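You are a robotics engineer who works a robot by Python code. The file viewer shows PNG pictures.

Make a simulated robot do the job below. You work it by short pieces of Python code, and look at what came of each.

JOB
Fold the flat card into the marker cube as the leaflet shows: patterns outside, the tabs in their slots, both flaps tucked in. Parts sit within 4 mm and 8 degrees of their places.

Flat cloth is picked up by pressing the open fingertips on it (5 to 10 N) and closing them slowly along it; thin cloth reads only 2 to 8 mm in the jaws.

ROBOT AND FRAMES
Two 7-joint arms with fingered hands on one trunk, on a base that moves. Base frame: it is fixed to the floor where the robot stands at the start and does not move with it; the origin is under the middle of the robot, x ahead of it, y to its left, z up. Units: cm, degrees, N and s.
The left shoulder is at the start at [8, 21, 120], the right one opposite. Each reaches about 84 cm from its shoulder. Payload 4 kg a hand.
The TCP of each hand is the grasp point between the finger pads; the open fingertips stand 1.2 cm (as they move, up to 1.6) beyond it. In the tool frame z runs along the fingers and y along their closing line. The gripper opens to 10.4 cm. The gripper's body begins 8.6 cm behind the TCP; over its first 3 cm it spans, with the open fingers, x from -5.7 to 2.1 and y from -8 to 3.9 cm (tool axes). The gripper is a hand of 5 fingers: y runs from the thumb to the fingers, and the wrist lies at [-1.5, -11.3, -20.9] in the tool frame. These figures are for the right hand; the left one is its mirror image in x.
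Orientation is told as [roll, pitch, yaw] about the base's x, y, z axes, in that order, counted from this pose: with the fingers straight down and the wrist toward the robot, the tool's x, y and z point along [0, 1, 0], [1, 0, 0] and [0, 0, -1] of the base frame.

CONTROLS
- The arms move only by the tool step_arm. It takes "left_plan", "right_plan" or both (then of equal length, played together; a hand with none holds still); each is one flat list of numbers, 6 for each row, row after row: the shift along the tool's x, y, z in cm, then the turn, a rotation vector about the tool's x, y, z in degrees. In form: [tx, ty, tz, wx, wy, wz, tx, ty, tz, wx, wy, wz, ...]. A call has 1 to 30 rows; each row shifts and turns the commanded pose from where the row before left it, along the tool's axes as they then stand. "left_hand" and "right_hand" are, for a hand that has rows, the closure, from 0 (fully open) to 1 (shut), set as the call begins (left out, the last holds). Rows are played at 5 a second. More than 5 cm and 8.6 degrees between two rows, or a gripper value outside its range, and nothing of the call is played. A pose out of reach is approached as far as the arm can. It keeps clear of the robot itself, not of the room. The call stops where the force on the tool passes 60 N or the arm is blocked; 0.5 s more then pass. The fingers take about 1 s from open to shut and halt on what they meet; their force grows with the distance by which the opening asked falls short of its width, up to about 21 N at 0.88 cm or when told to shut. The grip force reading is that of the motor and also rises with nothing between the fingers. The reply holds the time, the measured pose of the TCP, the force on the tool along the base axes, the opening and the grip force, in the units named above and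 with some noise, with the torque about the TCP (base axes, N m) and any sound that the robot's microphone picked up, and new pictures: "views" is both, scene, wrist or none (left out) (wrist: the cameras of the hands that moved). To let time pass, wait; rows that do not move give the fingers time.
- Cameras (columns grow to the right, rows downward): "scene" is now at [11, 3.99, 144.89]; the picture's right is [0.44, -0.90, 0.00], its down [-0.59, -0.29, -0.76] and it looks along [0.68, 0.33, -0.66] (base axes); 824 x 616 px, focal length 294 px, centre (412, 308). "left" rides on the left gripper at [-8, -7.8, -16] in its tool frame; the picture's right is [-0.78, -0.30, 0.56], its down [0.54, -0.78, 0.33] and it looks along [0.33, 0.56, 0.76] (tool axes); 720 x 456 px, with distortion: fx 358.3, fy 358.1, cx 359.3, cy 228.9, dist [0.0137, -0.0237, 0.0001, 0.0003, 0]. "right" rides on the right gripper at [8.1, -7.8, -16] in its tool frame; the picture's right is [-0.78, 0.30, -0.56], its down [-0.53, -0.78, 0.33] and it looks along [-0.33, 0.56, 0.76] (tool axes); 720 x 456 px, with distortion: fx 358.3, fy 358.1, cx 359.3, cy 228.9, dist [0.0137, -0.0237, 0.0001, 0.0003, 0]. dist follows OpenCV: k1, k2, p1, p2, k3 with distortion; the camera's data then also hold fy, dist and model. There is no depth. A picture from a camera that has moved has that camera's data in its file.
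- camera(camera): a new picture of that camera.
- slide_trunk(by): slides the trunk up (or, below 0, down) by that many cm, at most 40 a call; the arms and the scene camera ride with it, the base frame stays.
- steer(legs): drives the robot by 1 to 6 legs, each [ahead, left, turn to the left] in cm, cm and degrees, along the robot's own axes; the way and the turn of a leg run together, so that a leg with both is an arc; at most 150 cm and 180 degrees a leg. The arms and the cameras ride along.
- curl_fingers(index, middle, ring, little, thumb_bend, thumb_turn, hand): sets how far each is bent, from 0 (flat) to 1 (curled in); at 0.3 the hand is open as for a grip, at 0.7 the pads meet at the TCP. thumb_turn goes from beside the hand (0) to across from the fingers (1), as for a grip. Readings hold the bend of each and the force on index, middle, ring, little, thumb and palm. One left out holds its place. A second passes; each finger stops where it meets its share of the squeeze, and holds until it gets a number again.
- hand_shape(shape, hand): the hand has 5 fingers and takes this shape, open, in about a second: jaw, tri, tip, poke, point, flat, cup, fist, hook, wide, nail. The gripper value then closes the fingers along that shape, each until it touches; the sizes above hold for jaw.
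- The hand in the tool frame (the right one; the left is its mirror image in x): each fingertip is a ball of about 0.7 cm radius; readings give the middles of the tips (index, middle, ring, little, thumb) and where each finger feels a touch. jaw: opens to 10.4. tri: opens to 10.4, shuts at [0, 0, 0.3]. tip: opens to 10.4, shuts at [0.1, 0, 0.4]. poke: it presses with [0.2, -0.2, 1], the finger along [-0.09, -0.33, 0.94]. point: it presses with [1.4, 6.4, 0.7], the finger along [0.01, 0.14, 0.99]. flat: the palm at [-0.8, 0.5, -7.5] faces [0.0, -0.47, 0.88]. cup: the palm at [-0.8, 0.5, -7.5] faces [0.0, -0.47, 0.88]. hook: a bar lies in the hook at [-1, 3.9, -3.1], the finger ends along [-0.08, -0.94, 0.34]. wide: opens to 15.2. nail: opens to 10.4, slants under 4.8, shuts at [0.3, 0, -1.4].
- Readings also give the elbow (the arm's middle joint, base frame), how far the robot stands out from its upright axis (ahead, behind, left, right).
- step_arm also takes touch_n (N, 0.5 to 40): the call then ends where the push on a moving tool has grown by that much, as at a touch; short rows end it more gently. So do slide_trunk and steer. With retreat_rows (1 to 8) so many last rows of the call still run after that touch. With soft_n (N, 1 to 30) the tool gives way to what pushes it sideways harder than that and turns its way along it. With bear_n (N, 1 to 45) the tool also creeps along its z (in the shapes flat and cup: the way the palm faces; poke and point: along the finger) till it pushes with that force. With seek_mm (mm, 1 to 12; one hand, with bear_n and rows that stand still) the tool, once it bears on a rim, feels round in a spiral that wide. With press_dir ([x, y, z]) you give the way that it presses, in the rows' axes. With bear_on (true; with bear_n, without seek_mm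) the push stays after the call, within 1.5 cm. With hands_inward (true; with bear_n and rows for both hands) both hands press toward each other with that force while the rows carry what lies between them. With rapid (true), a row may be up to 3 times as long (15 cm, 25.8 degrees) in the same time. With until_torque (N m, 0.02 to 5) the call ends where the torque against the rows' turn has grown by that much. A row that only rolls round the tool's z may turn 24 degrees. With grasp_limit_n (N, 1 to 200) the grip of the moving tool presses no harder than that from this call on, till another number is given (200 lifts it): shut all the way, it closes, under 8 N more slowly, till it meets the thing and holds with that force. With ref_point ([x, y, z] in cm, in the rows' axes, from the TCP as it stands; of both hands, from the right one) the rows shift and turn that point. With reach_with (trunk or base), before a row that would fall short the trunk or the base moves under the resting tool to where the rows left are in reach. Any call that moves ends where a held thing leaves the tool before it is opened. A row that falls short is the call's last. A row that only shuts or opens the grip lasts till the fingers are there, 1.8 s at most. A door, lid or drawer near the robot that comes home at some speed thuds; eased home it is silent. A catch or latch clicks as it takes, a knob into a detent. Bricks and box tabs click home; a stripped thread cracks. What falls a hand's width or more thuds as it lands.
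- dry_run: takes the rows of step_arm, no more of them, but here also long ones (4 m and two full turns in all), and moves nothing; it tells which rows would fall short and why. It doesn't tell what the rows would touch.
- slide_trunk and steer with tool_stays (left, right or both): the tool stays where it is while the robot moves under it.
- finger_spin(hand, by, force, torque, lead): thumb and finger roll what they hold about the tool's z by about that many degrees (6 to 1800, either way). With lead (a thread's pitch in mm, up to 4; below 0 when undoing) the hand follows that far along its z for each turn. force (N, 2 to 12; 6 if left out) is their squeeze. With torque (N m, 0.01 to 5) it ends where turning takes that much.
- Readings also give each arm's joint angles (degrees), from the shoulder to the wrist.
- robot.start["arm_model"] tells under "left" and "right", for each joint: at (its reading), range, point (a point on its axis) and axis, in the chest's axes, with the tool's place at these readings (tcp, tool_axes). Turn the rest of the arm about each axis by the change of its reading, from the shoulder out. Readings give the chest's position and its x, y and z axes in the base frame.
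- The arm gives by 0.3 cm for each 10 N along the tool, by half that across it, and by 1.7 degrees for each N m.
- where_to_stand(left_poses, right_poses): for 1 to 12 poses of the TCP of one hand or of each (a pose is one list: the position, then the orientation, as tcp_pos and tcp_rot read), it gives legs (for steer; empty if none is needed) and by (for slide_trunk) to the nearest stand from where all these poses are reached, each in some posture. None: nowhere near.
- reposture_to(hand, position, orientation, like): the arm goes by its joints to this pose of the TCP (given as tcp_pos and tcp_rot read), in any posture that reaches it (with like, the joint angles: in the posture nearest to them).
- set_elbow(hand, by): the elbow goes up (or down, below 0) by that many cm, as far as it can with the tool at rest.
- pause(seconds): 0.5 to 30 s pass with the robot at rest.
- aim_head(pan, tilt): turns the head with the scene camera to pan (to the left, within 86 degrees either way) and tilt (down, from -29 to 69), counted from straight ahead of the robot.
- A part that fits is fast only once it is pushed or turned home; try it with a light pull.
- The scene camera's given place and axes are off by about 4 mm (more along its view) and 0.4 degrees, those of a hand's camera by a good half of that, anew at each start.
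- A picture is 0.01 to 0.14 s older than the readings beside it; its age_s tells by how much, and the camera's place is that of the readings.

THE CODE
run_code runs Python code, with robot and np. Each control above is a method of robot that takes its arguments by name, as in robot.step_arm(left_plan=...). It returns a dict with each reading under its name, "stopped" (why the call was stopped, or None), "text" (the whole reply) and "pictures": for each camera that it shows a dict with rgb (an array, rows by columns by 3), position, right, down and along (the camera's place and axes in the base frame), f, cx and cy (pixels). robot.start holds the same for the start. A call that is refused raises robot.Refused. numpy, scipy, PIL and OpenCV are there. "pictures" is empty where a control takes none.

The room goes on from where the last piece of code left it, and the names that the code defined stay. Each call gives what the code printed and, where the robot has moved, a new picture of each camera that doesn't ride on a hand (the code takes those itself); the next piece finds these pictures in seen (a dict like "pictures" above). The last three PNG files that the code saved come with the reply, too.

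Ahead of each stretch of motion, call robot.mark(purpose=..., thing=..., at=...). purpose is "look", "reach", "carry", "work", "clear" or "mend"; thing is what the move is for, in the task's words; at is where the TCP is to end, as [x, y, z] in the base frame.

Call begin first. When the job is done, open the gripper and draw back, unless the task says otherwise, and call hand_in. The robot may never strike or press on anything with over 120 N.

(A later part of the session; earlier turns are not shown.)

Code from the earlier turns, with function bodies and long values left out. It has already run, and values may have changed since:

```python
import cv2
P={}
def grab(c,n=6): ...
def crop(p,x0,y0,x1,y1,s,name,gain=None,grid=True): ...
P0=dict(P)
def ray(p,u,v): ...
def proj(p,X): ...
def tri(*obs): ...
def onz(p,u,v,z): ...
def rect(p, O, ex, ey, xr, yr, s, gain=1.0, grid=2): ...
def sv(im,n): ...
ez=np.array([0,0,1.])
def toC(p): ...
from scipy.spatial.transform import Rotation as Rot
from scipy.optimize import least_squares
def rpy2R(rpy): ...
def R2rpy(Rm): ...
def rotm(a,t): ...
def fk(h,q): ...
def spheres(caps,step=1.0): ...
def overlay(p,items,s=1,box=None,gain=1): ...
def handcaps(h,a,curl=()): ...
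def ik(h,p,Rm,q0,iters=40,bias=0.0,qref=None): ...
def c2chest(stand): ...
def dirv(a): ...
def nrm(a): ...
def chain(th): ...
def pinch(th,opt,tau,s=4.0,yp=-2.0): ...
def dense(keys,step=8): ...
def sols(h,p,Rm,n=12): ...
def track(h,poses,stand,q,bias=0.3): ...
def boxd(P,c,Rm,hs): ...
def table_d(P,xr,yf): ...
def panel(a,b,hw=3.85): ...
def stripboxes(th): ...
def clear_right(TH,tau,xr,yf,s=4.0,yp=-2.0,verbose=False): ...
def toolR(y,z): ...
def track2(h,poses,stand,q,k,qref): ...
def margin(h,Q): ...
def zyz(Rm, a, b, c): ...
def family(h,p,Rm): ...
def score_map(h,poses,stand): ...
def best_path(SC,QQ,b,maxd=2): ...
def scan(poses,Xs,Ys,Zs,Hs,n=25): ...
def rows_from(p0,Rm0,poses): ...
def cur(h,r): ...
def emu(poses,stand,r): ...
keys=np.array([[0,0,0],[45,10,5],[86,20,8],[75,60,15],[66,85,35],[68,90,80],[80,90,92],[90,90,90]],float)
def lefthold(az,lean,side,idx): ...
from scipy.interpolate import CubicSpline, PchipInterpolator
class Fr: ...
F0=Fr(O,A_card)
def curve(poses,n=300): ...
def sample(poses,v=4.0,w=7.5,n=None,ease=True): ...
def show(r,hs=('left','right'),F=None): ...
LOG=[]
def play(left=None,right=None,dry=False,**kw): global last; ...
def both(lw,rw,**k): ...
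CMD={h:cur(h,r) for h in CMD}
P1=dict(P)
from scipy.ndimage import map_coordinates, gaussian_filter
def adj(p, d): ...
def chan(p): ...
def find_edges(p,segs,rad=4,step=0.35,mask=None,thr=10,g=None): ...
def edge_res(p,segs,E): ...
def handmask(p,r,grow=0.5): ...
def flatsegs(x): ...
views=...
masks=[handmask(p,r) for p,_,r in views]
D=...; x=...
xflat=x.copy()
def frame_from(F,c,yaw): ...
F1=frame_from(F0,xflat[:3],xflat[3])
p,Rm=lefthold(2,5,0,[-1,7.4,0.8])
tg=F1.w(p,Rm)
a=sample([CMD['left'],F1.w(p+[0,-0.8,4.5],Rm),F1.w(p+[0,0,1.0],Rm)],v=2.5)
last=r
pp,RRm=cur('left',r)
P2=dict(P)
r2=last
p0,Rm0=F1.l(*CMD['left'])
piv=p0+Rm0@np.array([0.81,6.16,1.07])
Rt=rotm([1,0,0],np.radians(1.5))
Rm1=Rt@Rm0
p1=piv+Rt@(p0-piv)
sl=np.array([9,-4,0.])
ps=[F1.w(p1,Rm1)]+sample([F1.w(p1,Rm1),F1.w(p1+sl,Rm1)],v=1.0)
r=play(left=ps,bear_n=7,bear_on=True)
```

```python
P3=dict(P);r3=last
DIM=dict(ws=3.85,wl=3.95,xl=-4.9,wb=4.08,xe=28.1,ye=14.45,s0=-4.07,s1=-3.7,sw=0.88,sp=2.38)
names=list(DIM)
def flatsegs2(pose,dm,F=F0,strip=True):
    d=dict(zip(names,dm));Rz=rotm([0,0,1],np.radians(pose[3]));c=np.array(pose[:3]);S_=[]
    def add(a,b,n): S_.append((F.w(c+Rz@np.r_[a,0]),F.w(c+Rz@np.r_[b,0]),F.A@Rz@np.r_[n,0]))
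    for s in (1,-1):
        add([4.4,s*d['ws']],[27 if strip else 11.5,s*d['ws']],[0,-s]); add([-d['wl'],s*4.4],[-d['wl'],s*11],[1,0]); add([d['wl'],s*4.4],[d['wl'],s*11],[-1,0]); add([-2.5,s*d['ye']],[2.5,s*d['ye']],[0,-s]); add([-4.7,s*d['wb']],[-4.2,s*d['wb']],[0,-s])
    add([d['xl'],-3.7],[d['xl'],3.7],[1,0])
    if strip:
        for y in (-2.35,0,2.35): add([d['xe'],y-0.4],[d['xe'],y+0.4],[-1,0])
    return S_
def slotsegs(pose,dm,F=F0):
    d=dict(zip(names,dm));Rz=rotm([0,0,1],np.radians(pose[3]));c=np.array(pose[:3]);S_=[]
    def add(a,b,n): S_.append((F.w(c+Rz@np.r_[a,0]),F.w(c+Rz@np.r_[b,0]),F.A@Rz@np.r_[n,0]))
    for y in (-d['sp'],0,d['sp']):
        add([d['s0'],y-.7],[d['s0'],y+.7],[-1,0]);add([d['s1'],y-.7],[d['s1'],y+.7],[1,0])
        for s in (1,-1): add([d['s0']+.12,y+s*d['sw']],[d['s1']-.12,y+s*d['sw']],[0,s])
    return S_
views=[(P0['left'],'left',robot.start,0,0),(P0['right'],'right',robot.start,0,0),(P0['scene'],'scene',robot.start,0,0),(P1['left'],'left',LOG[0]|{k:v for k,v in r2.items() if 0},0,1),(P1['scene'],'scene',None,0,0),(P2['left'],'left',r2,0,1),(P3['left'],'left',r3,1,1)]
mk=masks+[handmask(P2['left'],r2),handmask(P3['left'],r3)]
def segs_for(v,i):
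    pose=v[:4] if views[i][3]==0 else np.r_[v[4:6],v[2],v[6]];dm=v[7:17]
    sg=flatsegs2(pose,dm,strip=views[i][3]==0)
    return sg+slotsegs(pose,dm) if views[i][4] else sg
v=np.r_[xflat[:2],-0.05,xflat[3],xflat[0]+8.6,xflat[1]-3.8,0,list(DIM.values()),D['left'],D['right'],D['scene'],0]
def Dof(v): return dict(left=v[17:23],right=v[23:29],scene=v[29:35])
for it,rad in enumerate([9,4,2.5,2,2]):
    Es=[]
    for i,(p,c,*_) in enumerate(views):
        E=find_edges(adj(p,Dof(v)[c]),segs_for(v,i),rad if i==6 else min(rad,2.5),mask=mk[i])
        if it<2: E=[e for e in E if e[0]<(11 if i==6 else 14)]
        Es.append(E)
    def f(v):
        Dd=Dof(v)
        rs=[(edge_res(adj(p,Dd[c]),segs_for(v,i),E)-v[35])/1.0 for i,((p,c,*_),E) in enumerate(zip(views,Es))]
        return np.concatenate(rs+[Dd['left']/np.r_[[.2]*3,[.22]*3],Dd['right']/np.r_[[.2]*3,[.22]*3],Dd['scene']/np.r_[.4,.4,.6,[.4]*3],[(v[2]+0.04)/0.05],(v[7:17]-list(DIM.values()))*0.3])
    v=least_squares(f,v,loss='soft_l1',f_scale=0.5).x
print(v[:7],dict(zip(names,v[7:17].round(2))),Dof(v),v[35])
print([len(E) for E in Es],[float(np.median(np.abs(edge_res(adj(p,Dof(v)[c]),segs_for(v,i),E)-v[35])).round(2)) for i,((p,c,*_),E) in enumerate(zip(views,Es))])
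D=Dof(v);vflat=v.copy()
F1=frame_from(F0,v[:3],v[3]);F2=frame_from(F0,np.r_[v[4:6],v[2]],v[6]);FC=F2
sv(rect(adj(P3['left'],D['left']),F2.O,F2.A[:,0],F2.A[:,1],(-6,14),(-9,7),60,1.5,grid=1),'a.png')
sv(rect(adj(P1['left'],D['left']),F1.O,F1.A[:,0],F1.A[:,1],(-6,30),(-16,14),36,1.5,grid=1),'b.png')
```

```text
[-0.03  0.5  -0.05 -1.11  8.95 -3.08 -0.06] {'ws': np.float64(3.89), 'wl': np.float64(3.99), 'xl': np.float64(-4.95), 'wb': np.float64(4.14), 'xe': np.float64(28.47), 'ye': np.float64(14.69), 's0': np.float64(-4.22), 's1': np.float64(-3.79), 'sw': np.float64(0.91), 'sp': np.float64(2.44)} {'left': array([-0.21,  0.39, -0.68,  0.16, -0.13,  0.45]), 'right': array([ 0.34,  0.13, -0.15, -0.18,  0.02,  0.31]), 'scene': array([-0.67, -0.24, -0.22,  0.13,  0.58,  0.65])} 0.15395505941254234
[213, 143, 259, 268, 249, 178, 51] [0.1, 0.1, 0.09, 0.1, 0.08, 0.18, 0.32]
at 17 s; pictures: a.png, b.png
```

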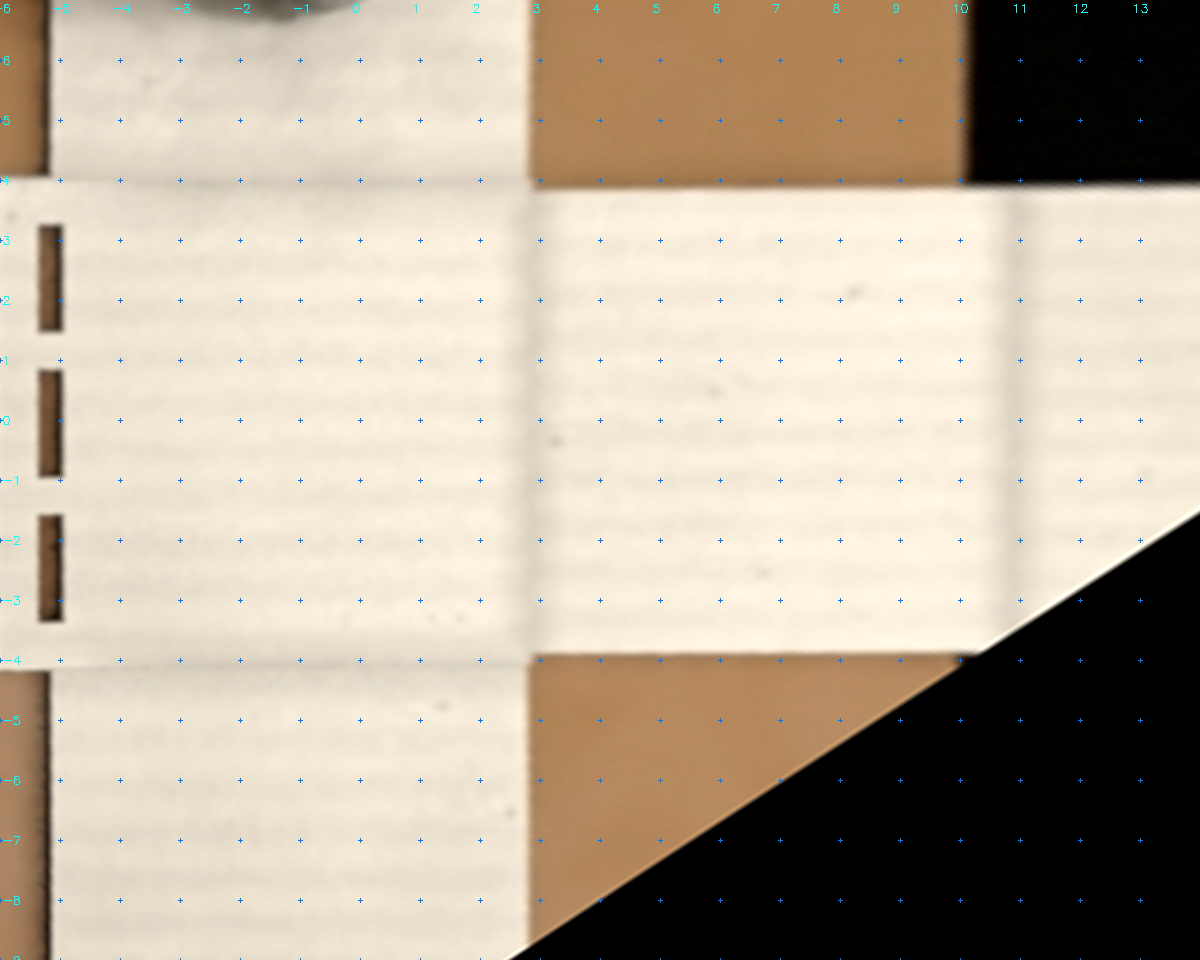

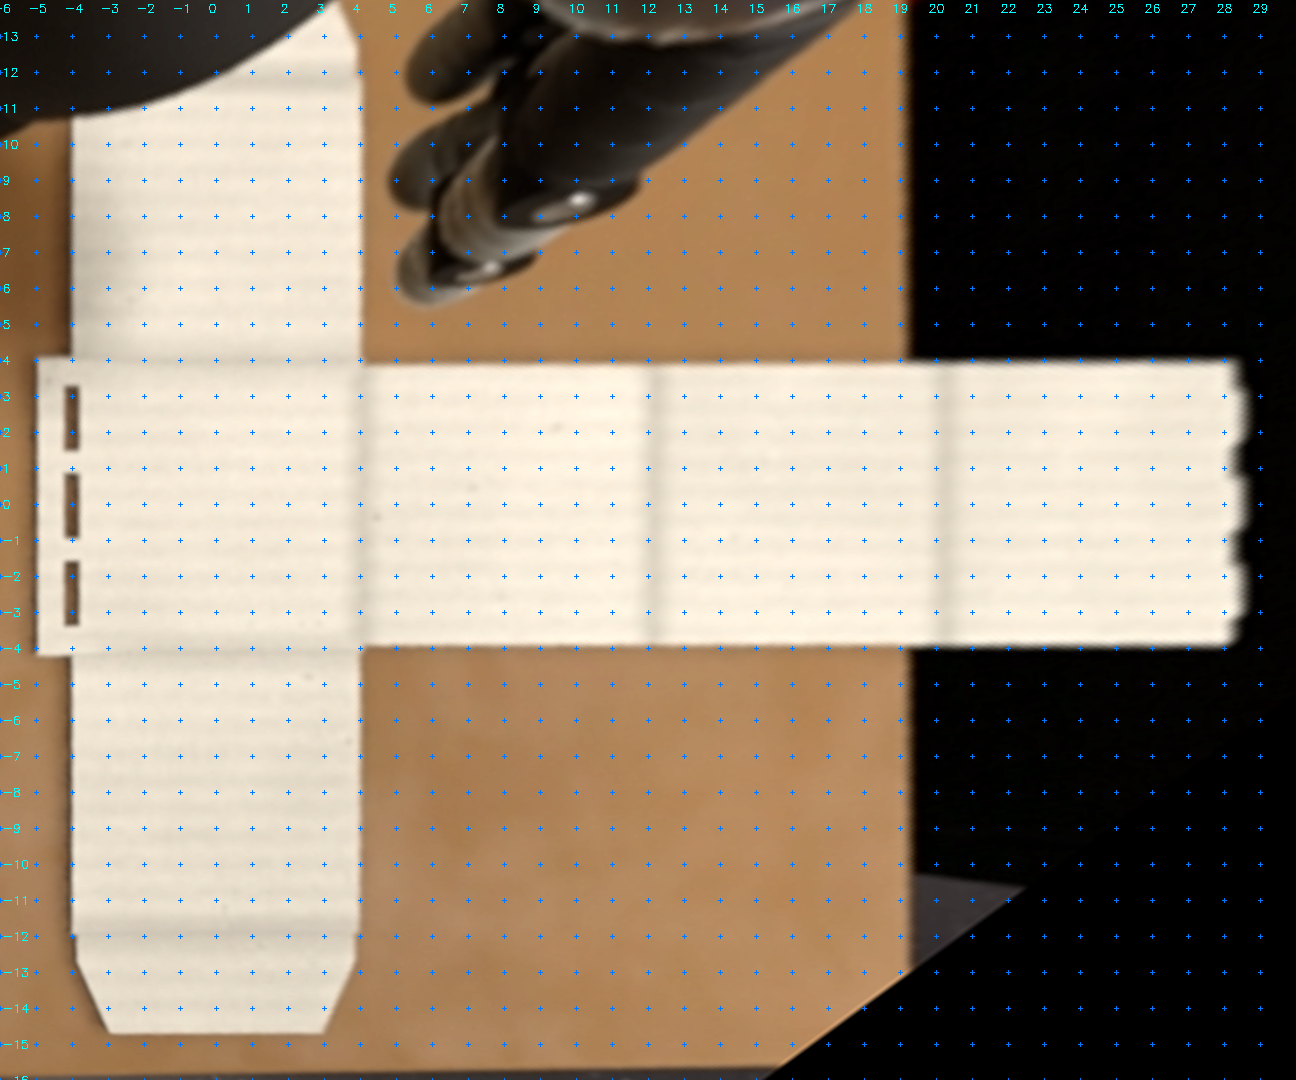

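```python
views.append((P3['scene'],'scene',r3,1,0));mk.append(handmask(P3['scene'],r3))
nv=len(views)
v=np.r_[vflat[:4],vflat[4]-1.15,vflat[5]-0.05,vflat[6],vflat[7:17],np.zeros(18),0,np.zeros(6*nv)]
def camv(v,i): return adj(views[i][0],Dof(v)[views[i][1]]+v[36+6*i:42+6*i])
for it,rad in enumerate([6,3,2]):
    Es=[]
    for i in range(nv):
        E=find_edges(camv(v,i) if it else adj(views[i][0],D[views[i][1]]),segs_for(v,i),min(rad,3),mask=mk[i])
        Es.append(E)
    def f(v):
        Dd=Dof(v)
        rs=[(edge_res(camv(v,i),segs_for(v,i),E)-v[35])/1.0 for i,E in enumerate(Es)]
        return np.concatenate(rs+[Dd['left']/np.r_[[.2]*3,[.22]*3],Dd['right']/np.r_[[.2]*3,[.22]*3],Dd['scene']/np.r_[.4,.4,.6,[.4]*3],[(v[2]+0.04)/0.08,v[35]/0.3],(v[7:17]-list(DIM.values()))*0.3,v[36:]/np.tile([.08]*3+[.1]*3,nv)])
    v=least_squares(f,v).x
print(v[:7],dict(zip(names,v[7:17].round(2).tolist())),Dof(v),v[35]);print(v[36:].reshape(-1,6))
print([len(E) for E in Es],[float(np.median(np.abs(edge_res(camv(v,i),segs_for(v,i),E)-v[35])).round(2)) for i,E in enumerate(Es)])
D=Dof(v);vflat=v.copy()
F1=frame_from(F0,v[:3],v[3]);F2=frame_from(F0,np.r_[v[4:6],v[2]],v[6]);FC=F2
sv(rect(camv(v,6),F2.O,F2.A[:,0],F2.A[:,1],(-6,14),(-9,7),60,1.5,grid=1),'a.png')
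im=rect(camv(v,3),F1.O,F1.A[:,0],F1.A[:,1],(-6,30),(-16,14),50,1,grid=0).astype(float).mean(2)
pr=im[int(11.5*50):int(16.5*50)].mean(0);xs=np.arange(-6,30,1/50)[:len(pr)]
for c in [4,12,20]:
    m=np.abs(xs-c)<0.9;y=pr[m];y=np.linspace(y[0],y[-1],len(y))-y;y=np.maximum(y-0.3*y.max(),0);print('crease',(xs[m]*y).sum()/y.sum())
pr=im[:,int(5*50):int(9*50)].mean(1);ys=np.arange(14,-16,-1/50)[:len(pr)]
for c in [11.7,4,-4,-11.7]:
    m=np.abs(ys-c)<0.9;y=pr[m];y=np.linspace(y[0],y[-1],len(y))-y;y=np.maximum(y-0.3*y.max(),0);print('crease y',(ys[m]*y).sum()/y.sum())
print('table edges',F2.l(F0.w([19.1,0,0])),F2.l(F0.w([8,-15.5,0])))
```

```text
[ 0.02  0.33 -0.08 -0.63  7.95 -3.23  0.57] {'ws': 3.84, 'wl': 3.95, 'xl': -4.9, 'wb': 4.09, 'xe': 28.2, 'ye': 14.54, 's0': -4.18, 's1': -3.76, 'sw': 0.9, 'sp': 2.41} {'left': array([-0.11,  0.19, -0.44, -0.05,  0.06,  0.01]), 'right': array([ 0.07, -0.05,  0.18, -0.05,  0.1 ,  0.  ]), 'scene': array([ 0.01, -0.2 ,  0.45,  0.08,  0.12,  0.36])} 0.17546319446417447
[[ 0.02  0.04 -0.01 -0.02  0.02  0.04]
 [ 0.01 -0.01  0.03 -0.01  0.02  0.  ]
 [ 0.01  0.    0.   -0.01  0.03  0.  ]
 [-0.04  0.02  0.06 -0.01 -0.02  0.02]
 [-0.01 -0.01  0.    0.01 -0.03  0.  ]
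 [ 0.05 -0.   -0.03 -0.01  0.04 -0.02]
 [-0.06 -0.03 -0.09  0.03 -0.03 -0.04]
 [ 0.   -0.01  0.    0.    0.01  0.02]]
[212, 143, 259, 266, 249, 175, 149, 151] [0.06, 0.08, 0.08, 0.06, 0.07, 0.06, 0.06, 0.06]
crease 4.040997638448383
crease 12.045068823360975
crease 20.020991249293477
crease y 11.783645804167167
crease y 3.9941887885778753
crease y -4.042705161469574
crease y -11.778750056941677
table edges [11.18  3.12  0.08] [ -0.07 -12.27   0.08]
at 17 s; pictures: a.png
```

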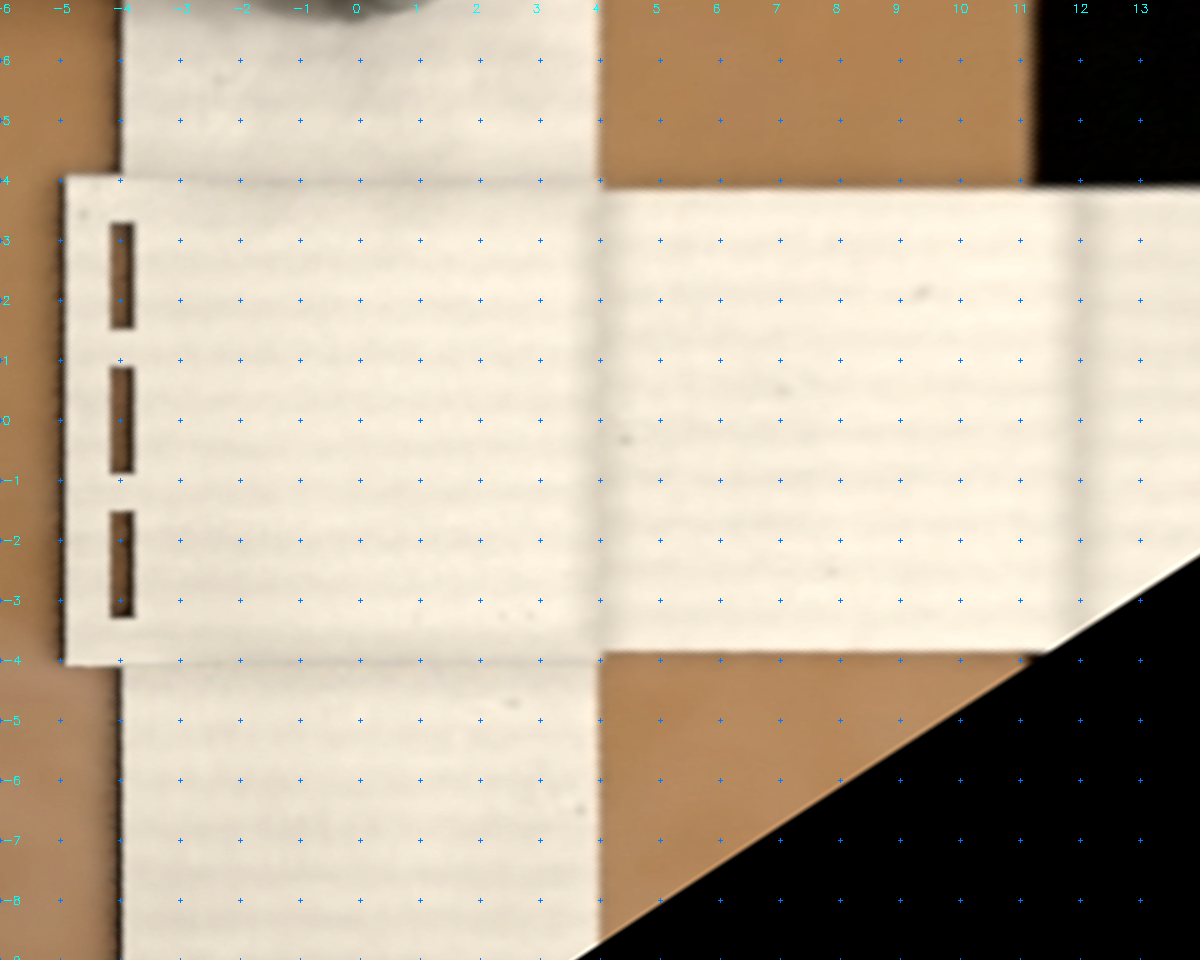

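```python
H1=4.0;LA=LB=8.0;TK=0.2
FM=frame_from(F2,[0.03,0,-0.1],0);FC=FM
def cam(p,c): return adj(p,D[c])
def card_polys(th,lids=((0,0),(0,0))):
    h1,h2,h3,a=chain(th);a1,a2,a3=np.cumsum(th);Y=np.array([0,1.,0]);polys={}
    def pan(o,ang,pts): return (np.array([o+s*dirv(ang)+y*Y for s,y in pts]),nrm(ang))
    w=3.85
    polys['A']=pan(h1,a1,[(0,-w),(8,-w),(8,w),(0,w)]);polys['B']=pan(h2,a2,[(0,-w),(8,-w),(8,w),(0,w)])
    e=[(7.9,-w)]
    for y in (-2.4,0,2.4): e+=[(7.9,y-0.8),(8.15,y-0.6),(8.15,y+0.6),(7.9,y+0.8)]
    polys['C']=pan(h3,a3,[(0,-w)]+e+[(7.9,w),(0,w)])
    polys['base']=(np.array([[-4.93,-4.1,0],[4,-4.1,0],[4,4.1,0],[-4.93,4.1,0]]),ez)
    for k,y in enumerate((-2.4,0,2.4)): polys['slot%d'%k]=(np.array([[-4.2,y-.9,0],[-3.8,y-.9,0],[-3.8,y+.9,0],[-4.2,y+.9,0]]),ez)
    for nm,s,(al,ph) in (('N',-1,lids[0]),('F',1,lids[1])):
        d=lambda a:np.array([0,s*np.cos(np.radians(a)),np.sin(np.radians(a))]);X=np.array([1.,0,0])
        o=np.array([0,4.*s,0]);c=o+7.78*d(al)
        polys['lid'+nm]=(np.array([o-3.95*X,o+3.95*X,c+3.95*X,c-3.95*X]),d(al+90))
        polys['flap'+nm]=(np.array([c+x*X+t*d(al+ph) for x,t in [(-3.85,0),(3.85,0),(3.85,0.8),(2.95,2.76),(-2.95,2.76),(-3.85,0.8)]]),d(al+ph+90))
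    return polys
def draw(p,polys,F,s=2,box=None,gain=1,only=None,im=None,pts=None):
    H,W=p['rgb'].shape[:2];x0,y0,x1,y1=box or (0,0,W,H)
    if im is None:
        im=cv2.resize(p['rgb'][y0:y1,x0:x1],None,fx=s,fy=s,interpolation=cv2.INTER_CUBIC);im=np.clip((im/255.)**(1/gain)*255,0,255).astype(np.uint8)
    for k,(V,n) in polys.items():
        if only and not any(k.startswith(o) for o in only): continue
        Vw=V@F.A.T+F.O;nw=F.A@n;Vw=Vw+nw*TK/2*np.sign((p['position']-Vw[0])@nw)
        Dn=np.concatenate([np.linspace(a,b,10) for a,b in zip(Vw,np.roll(Vw,-1,0))])
        if ((Dn-p['position'])@p['along']).min()<1: continue
        uv=(proj(p,Dn)-[x0,y0]+0.5)*s-0.5
        cv2.polylines(im,[(uv*16).astype(np.int32)],True,(0,255,0) if not k.startswith('slot') else (0,200,255),1,cv2.LINE_AA,4)
    if pts is not None:
        for u in (proj(p,np.array([F.w(q) for q in pts]))-[x0,y0]+0.5)*s-0.5: cv2.drawMarker(im,(int(u[0]),int(u[1])),(255,0,0),cv2.MARKER_CROSS,9,1)
    return im
sv(draw(cam(P3['right'],'right'),card_polys([0,0,0]),FM,4,(220,290,540,456)),'a.png')
sv(draw(cam(P3['scene'],'scene'),card_polys([0,0,0]),FM,8,(380,270,530,380)),'b.png')
```

```text
at 17 s; pictures: a.png, b.png
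```

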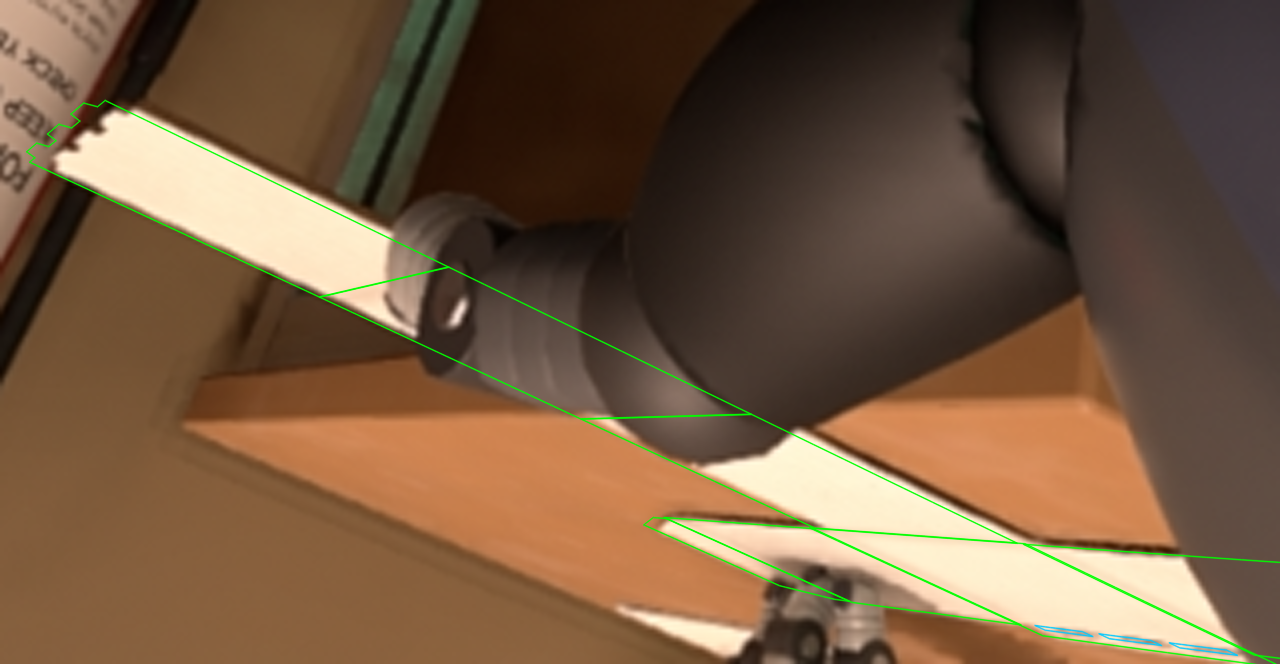

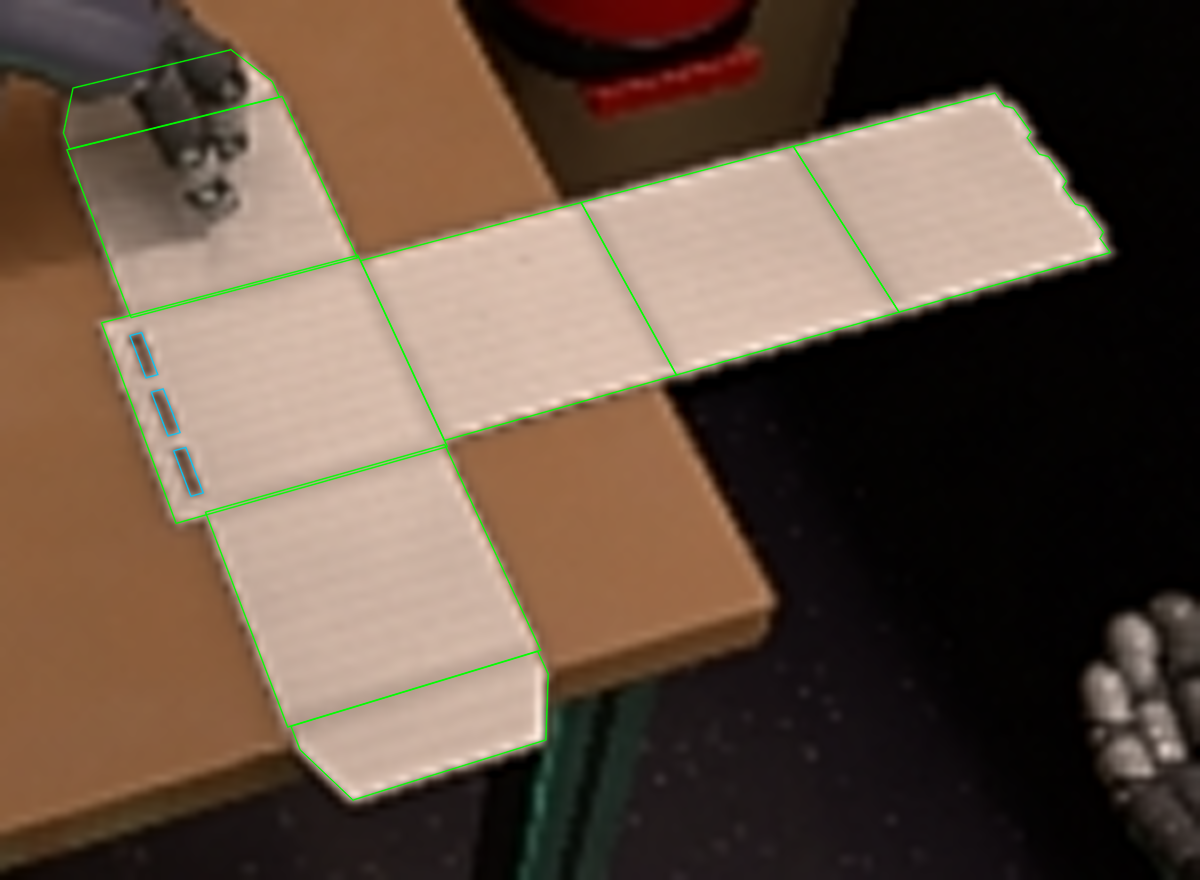

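```python
TAU=5;SP=3.8;YP=-1.9
pg,Rg=pinch(np.zeros(3),'PU',TAU,SP,YP)
TH=dense(keys,14)
a=sample([CMD['right'],FM.w(pg+[0,-6,0],Rg),FM.w(pg,Rg)],v=2.5)
play(right=[a[-1]]+[FM.w(*pinch(t,'PU',TAU,SP,YP)) for t in TH[1:]],dry=True)
robot.mark(purpose="reach",thing="last panel of the strip",at=a[-1][0].round(1).tolist())
r=play(right=a);show(r)
P['right']=grab('right',6);P4=dict(P);r4=r
sv(draw(cam(P['right'],'right'),card_polys([0,0,0]),FM,2),'a.png')
```

```text
dry 23 every row is in reach
right fingertips at the last pose, as now bent (base frame): [[66.1, 35.2, 85.7], [66.2, 35.3, 87.4], [66.0, 35.2, 89.0], [64.9, 35.0, 90.7], [68.0, 29.3, 86.3]]
t 18.6 stopped None []
  left tcp [-5.76  7.44  1.71] err [ 0.02 -0.02  0.05] [-0.  -0.  -0.2] F [-1.3  0.6  6.2] T [ 0.05 -0.43  0.07] gap 10.4 ff [0.1, 6.8, 0.0, 0.0, 0.0, 0.0] 
     q [14.2, 55.3, -47.1, 50.6, 62.4, -71.8, -54.0] elbow [-35. -14.  20.]
  right tcp [23.86 -1.73 -0.12] err [ 0.06  0.17 -0.12] [-0.2  0.   0.1] F [-0.3  0.5  0.1] T [0.02 0.03 0.03] gap 4.65 ff [0.0, 0.1, 0.0, 0.0, 0.0, 0.0] 
     q [-18.8, 12.6, 36.4, 82.2, 25.4, -48.6, 137.2] elbow [  3. -47.   8.]
at 19 s; pictures: scene, a.png
```

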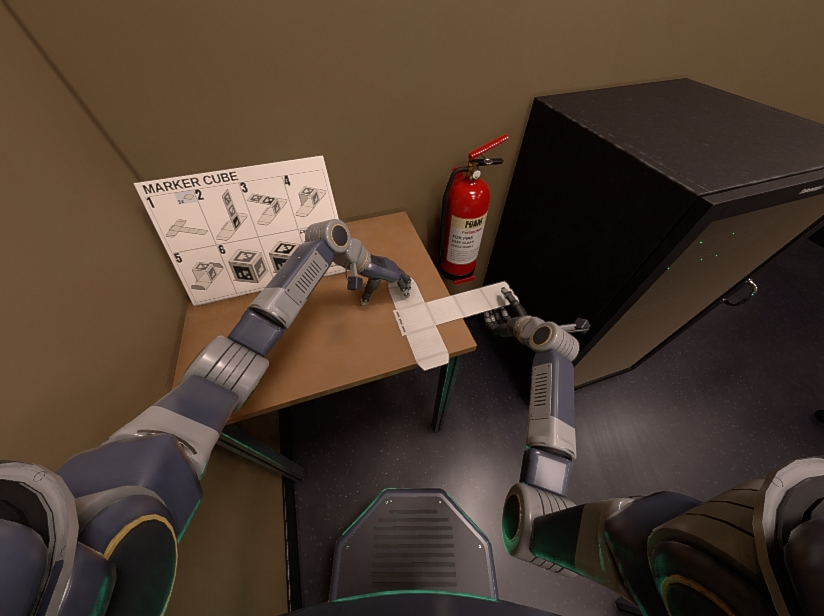

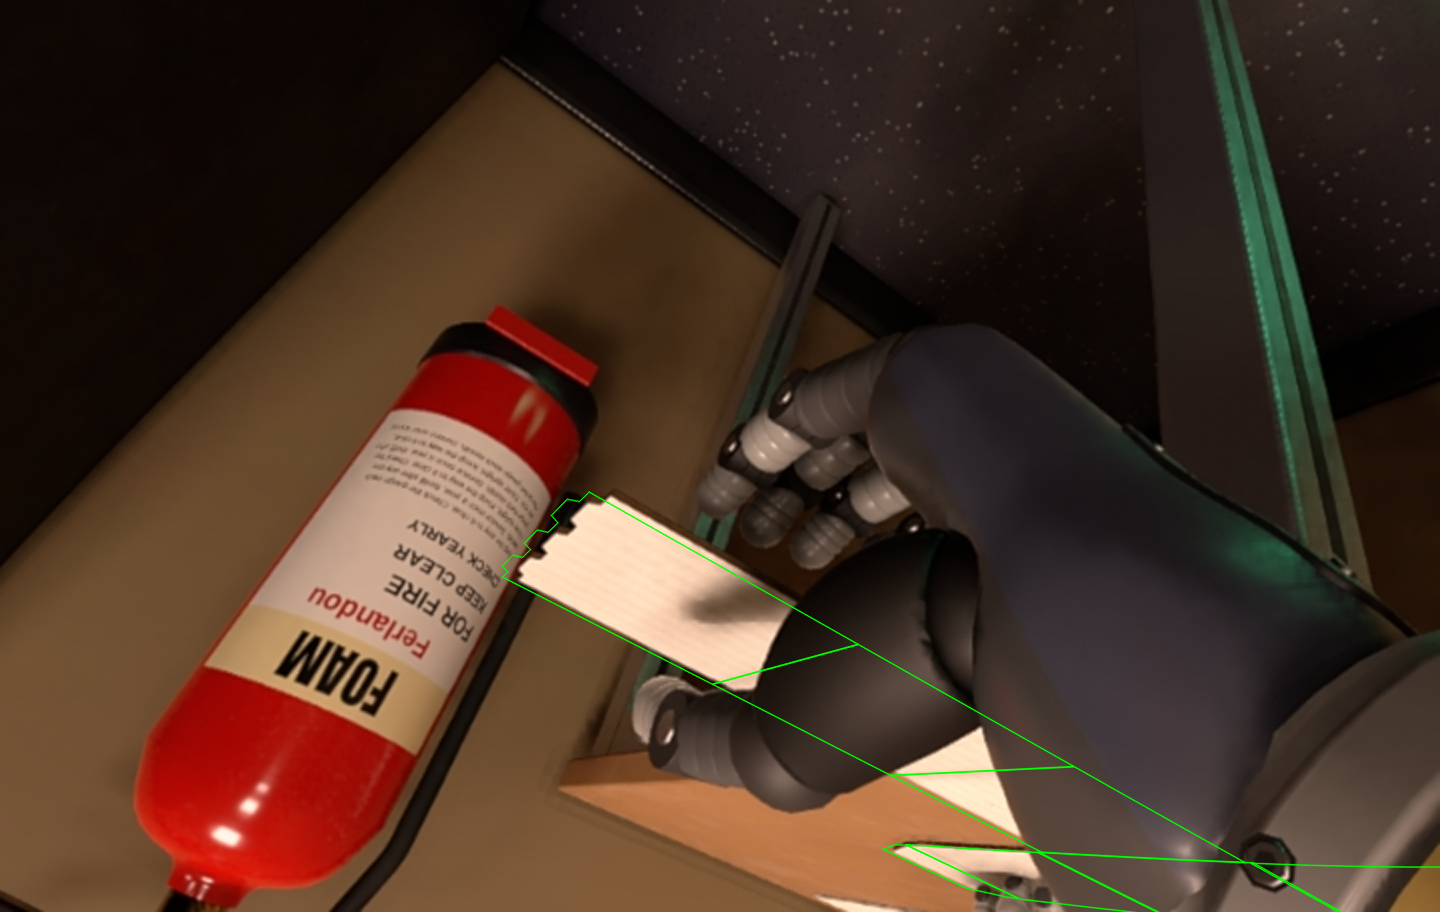

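```python
def stripsegs_R(pose,dm,sag,F=F0):
    d=dict(zip(names,dm));Rz=rotm([0,0,1],np.radians(pose[3]));c=np.array(pose[:3]);S_=[]
    def P_(a): return F.w(c+Rz@np.r_[a,-sag*max(0,a[0]-12)/16])
    def add(a,b,n): S_.append((P_(a),P_(b),F.A@Rz@np.r_[n,0]))
    for s in (1,-1):
        add([4.4,s*d['ws']],[12,s*d['ws']],[0,-s]);add([12,s*d['ws']],[27.5,s*d['ws']],[0,-s]); add([d['wl'],s*4.4],[d['wl'],s*11],[-1,0])
    for y in (-2.4,0,2.4): add([d['xe'],y-0.45],[d['xe'],y+0.45],[-1,0])
    return S_
crop(P4['right'],235,225,335,305,12,'a.png')
crop(P3['right'],225,300,285,350,16,'b.png')
pp,Rm=cur('right',r4)
print(proj(P4['right'],np.array(r4['right_fingertips'])@Rm.T+pp))
im=draw(P4['right'],{},FM,6,(300,170,480,390),1.5,pts=FM.l(np.array(r4['right_fingertips'])@Rm.T+pp))
pp,Rm=cur('left',r3)
im2=draw(P3['left'],{},FM,6,(270,160,450,430),1.5,pts=FM.l(np.array(r3['left_fingertips'])@Rm.T+pp))
sv(np.hstack([np.pad(im,((0,300),(0,0),(0,0))),im2])[::1],'c.png')
```

```text
[[354.69 241.75]
 [376.08 257.14]
 [400.16 268.64]
 [434.13 274.93]
 [325.6  347.72]]
at 19 s; pictures: a.png, b.png
```

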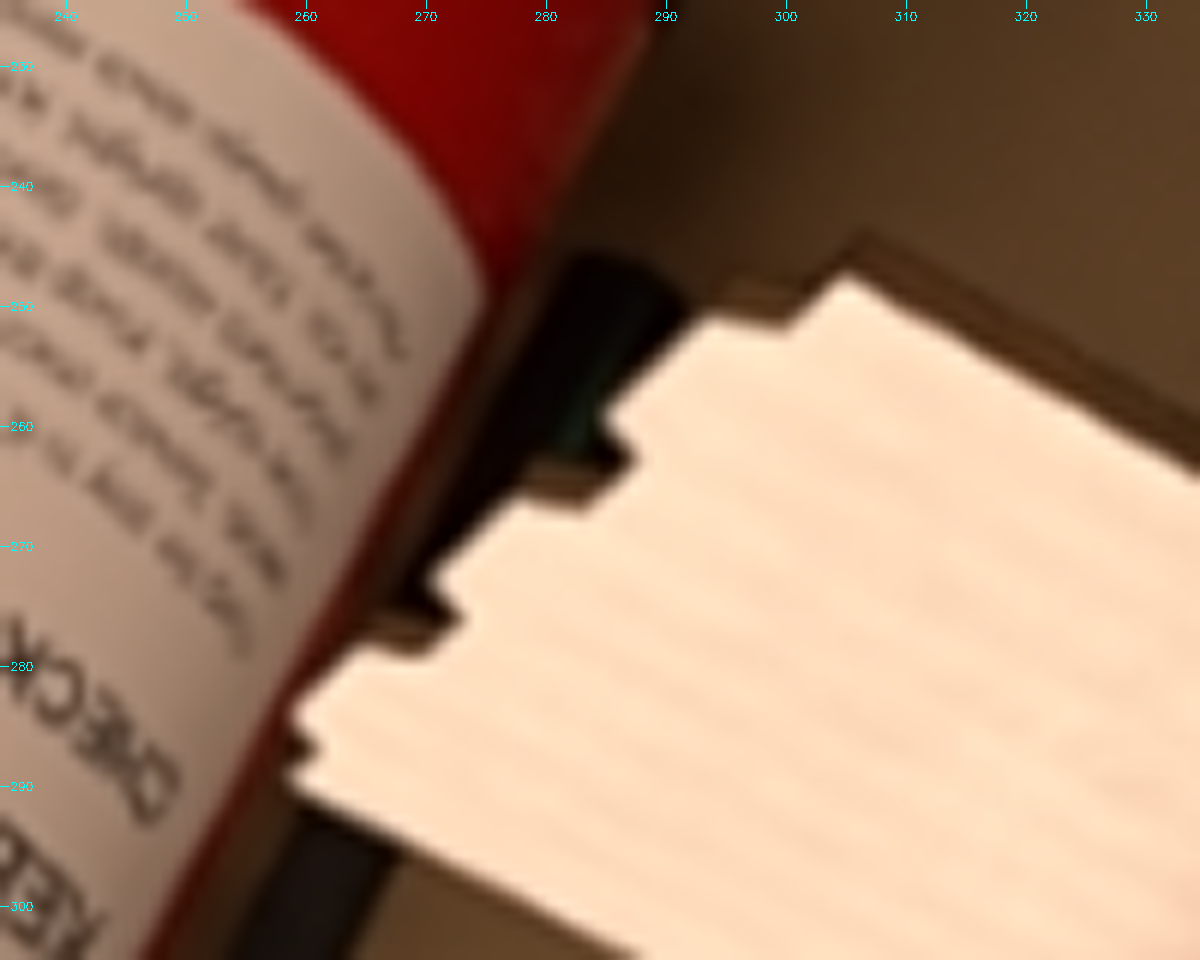

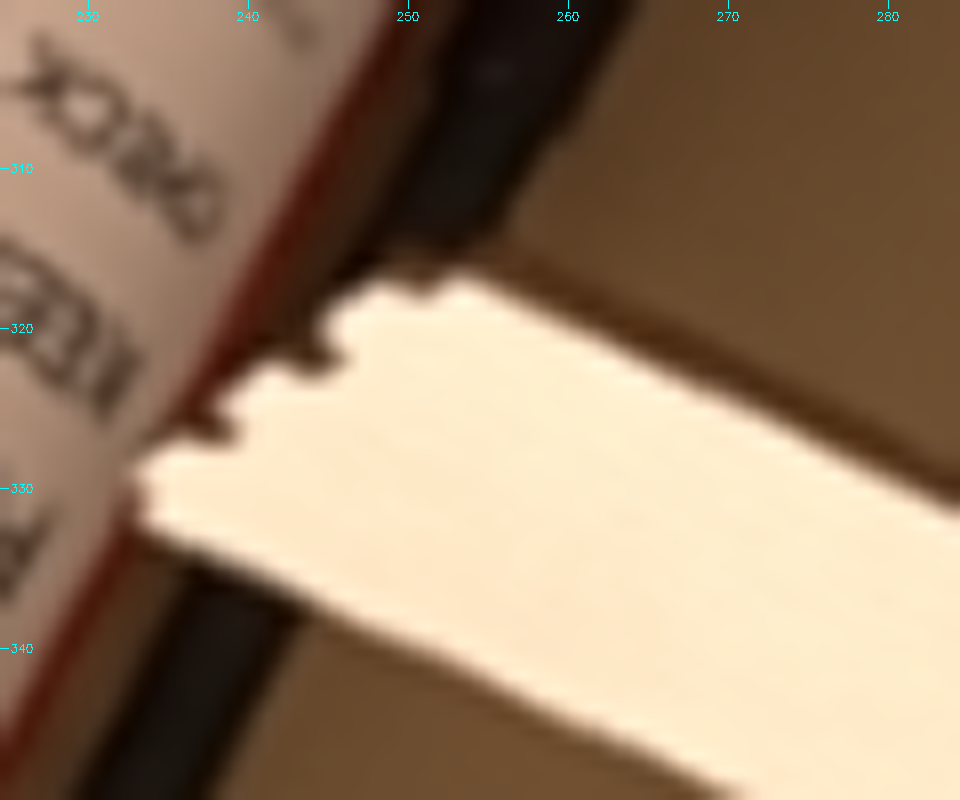

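```python
fe=[(305,247),(299.8,252),(293.3,250.7),(284.7,259),(287.8,263),(283,267),(277.5,265.7),(269.8,273),(273.3,276),(269.3,279.2),(264.3,278.2),(258.3,284.3),(261,287),(258.3,289.3)]
for p in (P4['right'],cam(P4['right'],'right')):
    print(np.array([FM.l(onz(p,u,v_,F2.O[2])) for u,v_ in fe]).round(2)[:,:2].tolist())
for a_,b_ in [((305,247),(253.3,316.5)),((258.3,289.3),(233,332))]:
    X,e=tri((P4['right'],*a_),(P3['right'],*b_));print(FM.l(X),e)
print([F1.l(onz(P0['right'],u,v_,F2.O[2])).round(2) for u,v_ in [(264,127.3),(273,85),(46,33.5)]])
sv(im,'a.png');sv(cv2.resize(im2,None,fx=.6,fy=.6),'b.png')
```

```text
[[27.55, -4.03], [27.54, -3.35], [27.81, -3.14], [27.81, -1.89], [27.54, -1.65], [27.56, -0.94], [27.82, -0.75], [27.82, 0.61], [27.55, 0.76], [27.57, 1.46], [27.83, 1.68], [27.81, 3.02], [27.57, 3.22], [27.57, 3.81]]
[[27.5, -4.24], [27.49, -3.57], [27.75, -3.37], [27.75, -2.15], [27.48, -1.91], [27.5, -1.22], [27.75, -1.03], [27.75, 0.3], [27.49, 0.44], [27.51, 1.13], [27.76, 1.34], [27.74, 2.65], [27.5, 2.85], [27.51, 3.42]]
[27.53 -4.2   0.2 ] [0.05, 0.05]
[27.57  3.29  0.29] [0.07, 0.07]
[array([27.72, -3.96,  0.  ]), array([27.69,  3.89,  0.  ]), array([ 3.76, -4.1 ,  0.  ])]
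at 19 s; pictures: a.png, b.png
```

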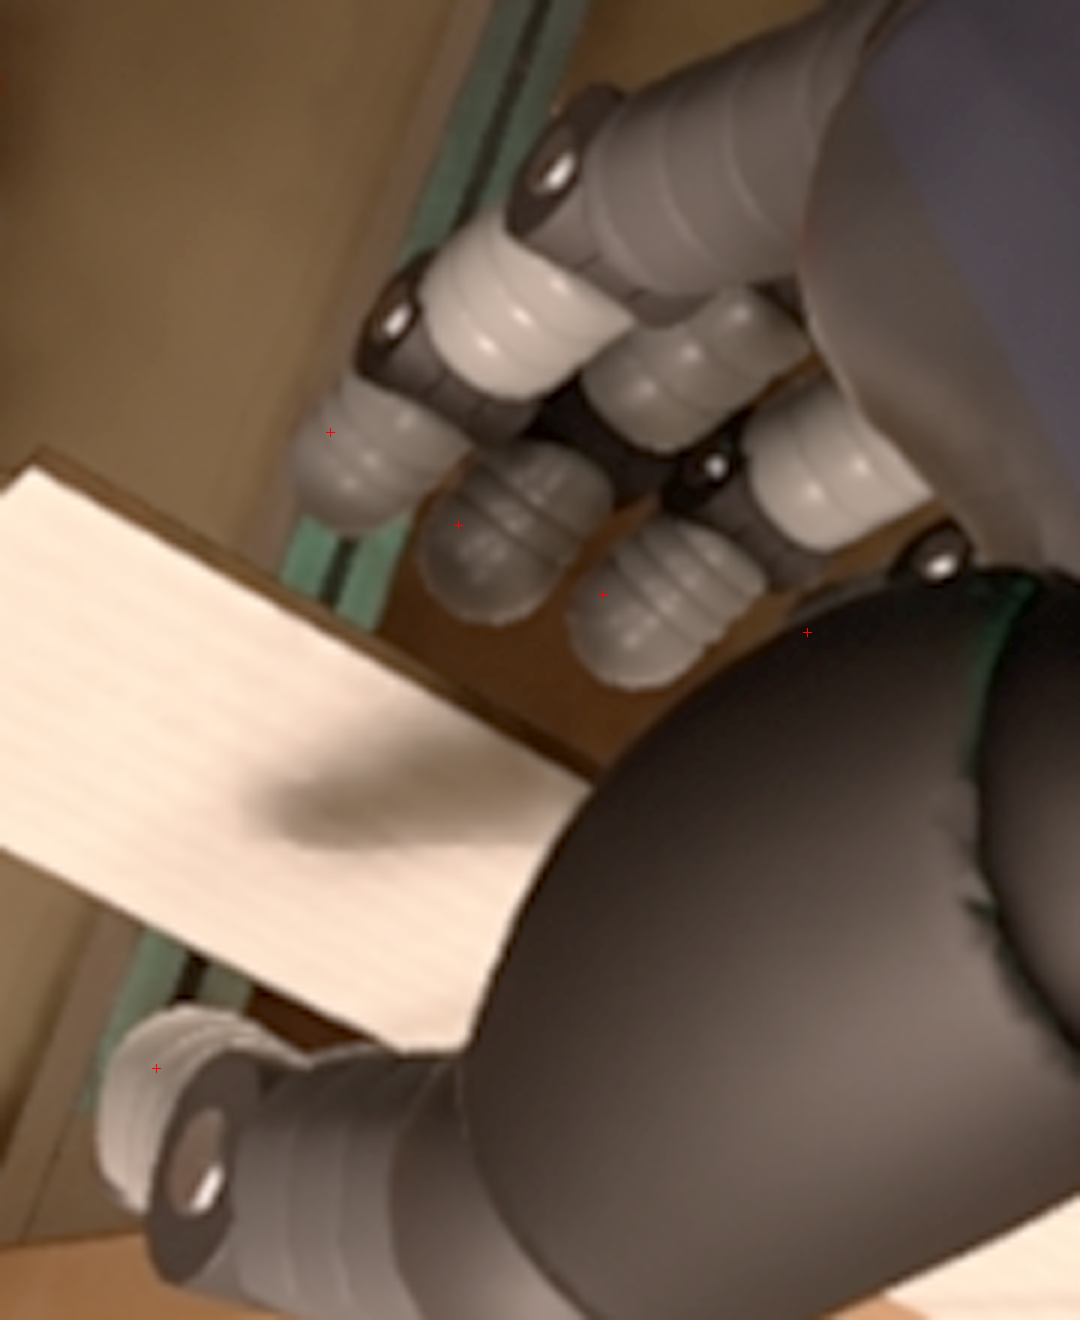

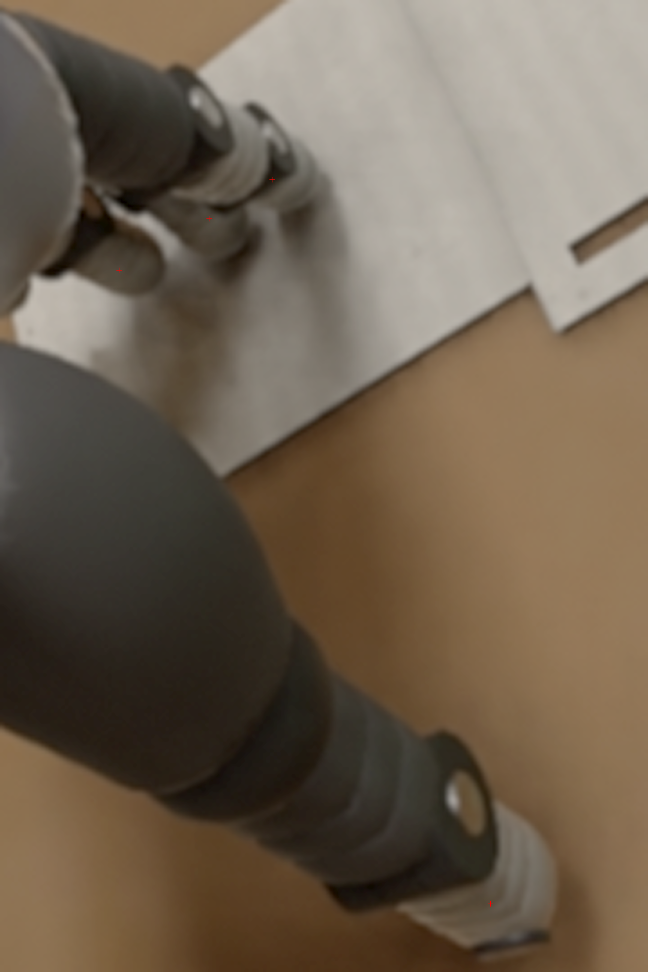

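```python
keys=np.array([[0,0,0],[45,12,6],[88,22,10],[76,60,17],[64,85,38],[67,90,78],[79,90,93]],float)
ku=np.cumsum(keys,1)[:,-1];kf=PchipInterpolator(ku,keys)
def rollposes(a0,a1,step=6):
    n=int(np.ceil(abs(a1-a0)/step))+1;w=np.ones(n);w[0]=w[-1]=0.5
    return [FM.w(*pinch(kf(a),'PU',TAU,SP,YP)) for a in a0+(a1-a0)*np.cumsum(w)/w.sum()]
ps=rollposes(0,120)
robot.mark(purpose="reach",thing="last panel of the strip",at=CMD['right'][0].round(1).tolist())
r=play(right=[CMD['right']]*3,right_hand=1.0,grasp_limit_n=10);show(r);print(r['right_touch'],r['right_fingertips'],r['right_gripper_force'])
P['right']=grab('right',4);P5=dict(P);r5=r
sv(draw(P['right'],{},FM,2),'a.png')
```

```text
t 21.0 stopped None []
  left tcp [-5.78  7.45  1.57] err [-0.   -0.01 -0.09] [ 0.  -0.1 -0.2] F [-0.3  0.5  7.4] T [ 0.07 -0.49  0.01] gap 10.4 ff [0.0, 7.9, 0.1, 0.0, 0.0, 0.1] 
     q [14.1, 55.3, -47.1, 50.6, 62.4, -71.9, -54.1] elbow [-35. -14.  20.]
  right tcp [23.81 -1.76 -0.16] err [ 0.01  0.14 -0.16] [-0.2 -0.   0.1] F [-0.4  0.1 -0.6] T [ 0.02 -0.03  0.02] gap 0.0 ff [6.6, 0.7, 1.7, 0.5, 9.4, 0.1] 
     q [-18.9, 12.5, 36.4, 82.2, 25.4, -48.6, 137.2] elbow [  3. -47.   8.]
[[0.63, -0.18, 0.46], [-1.13, -0.29, 0.27], [-2.67, -0.29, 0.07], [-4.29, -0.32, -1.18], [-0.04, -0.5, 0.31]] [[0.69, 0.32, 0.42], [-1.15, 0.37, 0.32], [-2.65, 0.25, 0.12], [-4.3, 0.23, -1.22], [0.18, -0.93, 0.23]] 10.1
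at 21 s; pictures: scene, a.png
```

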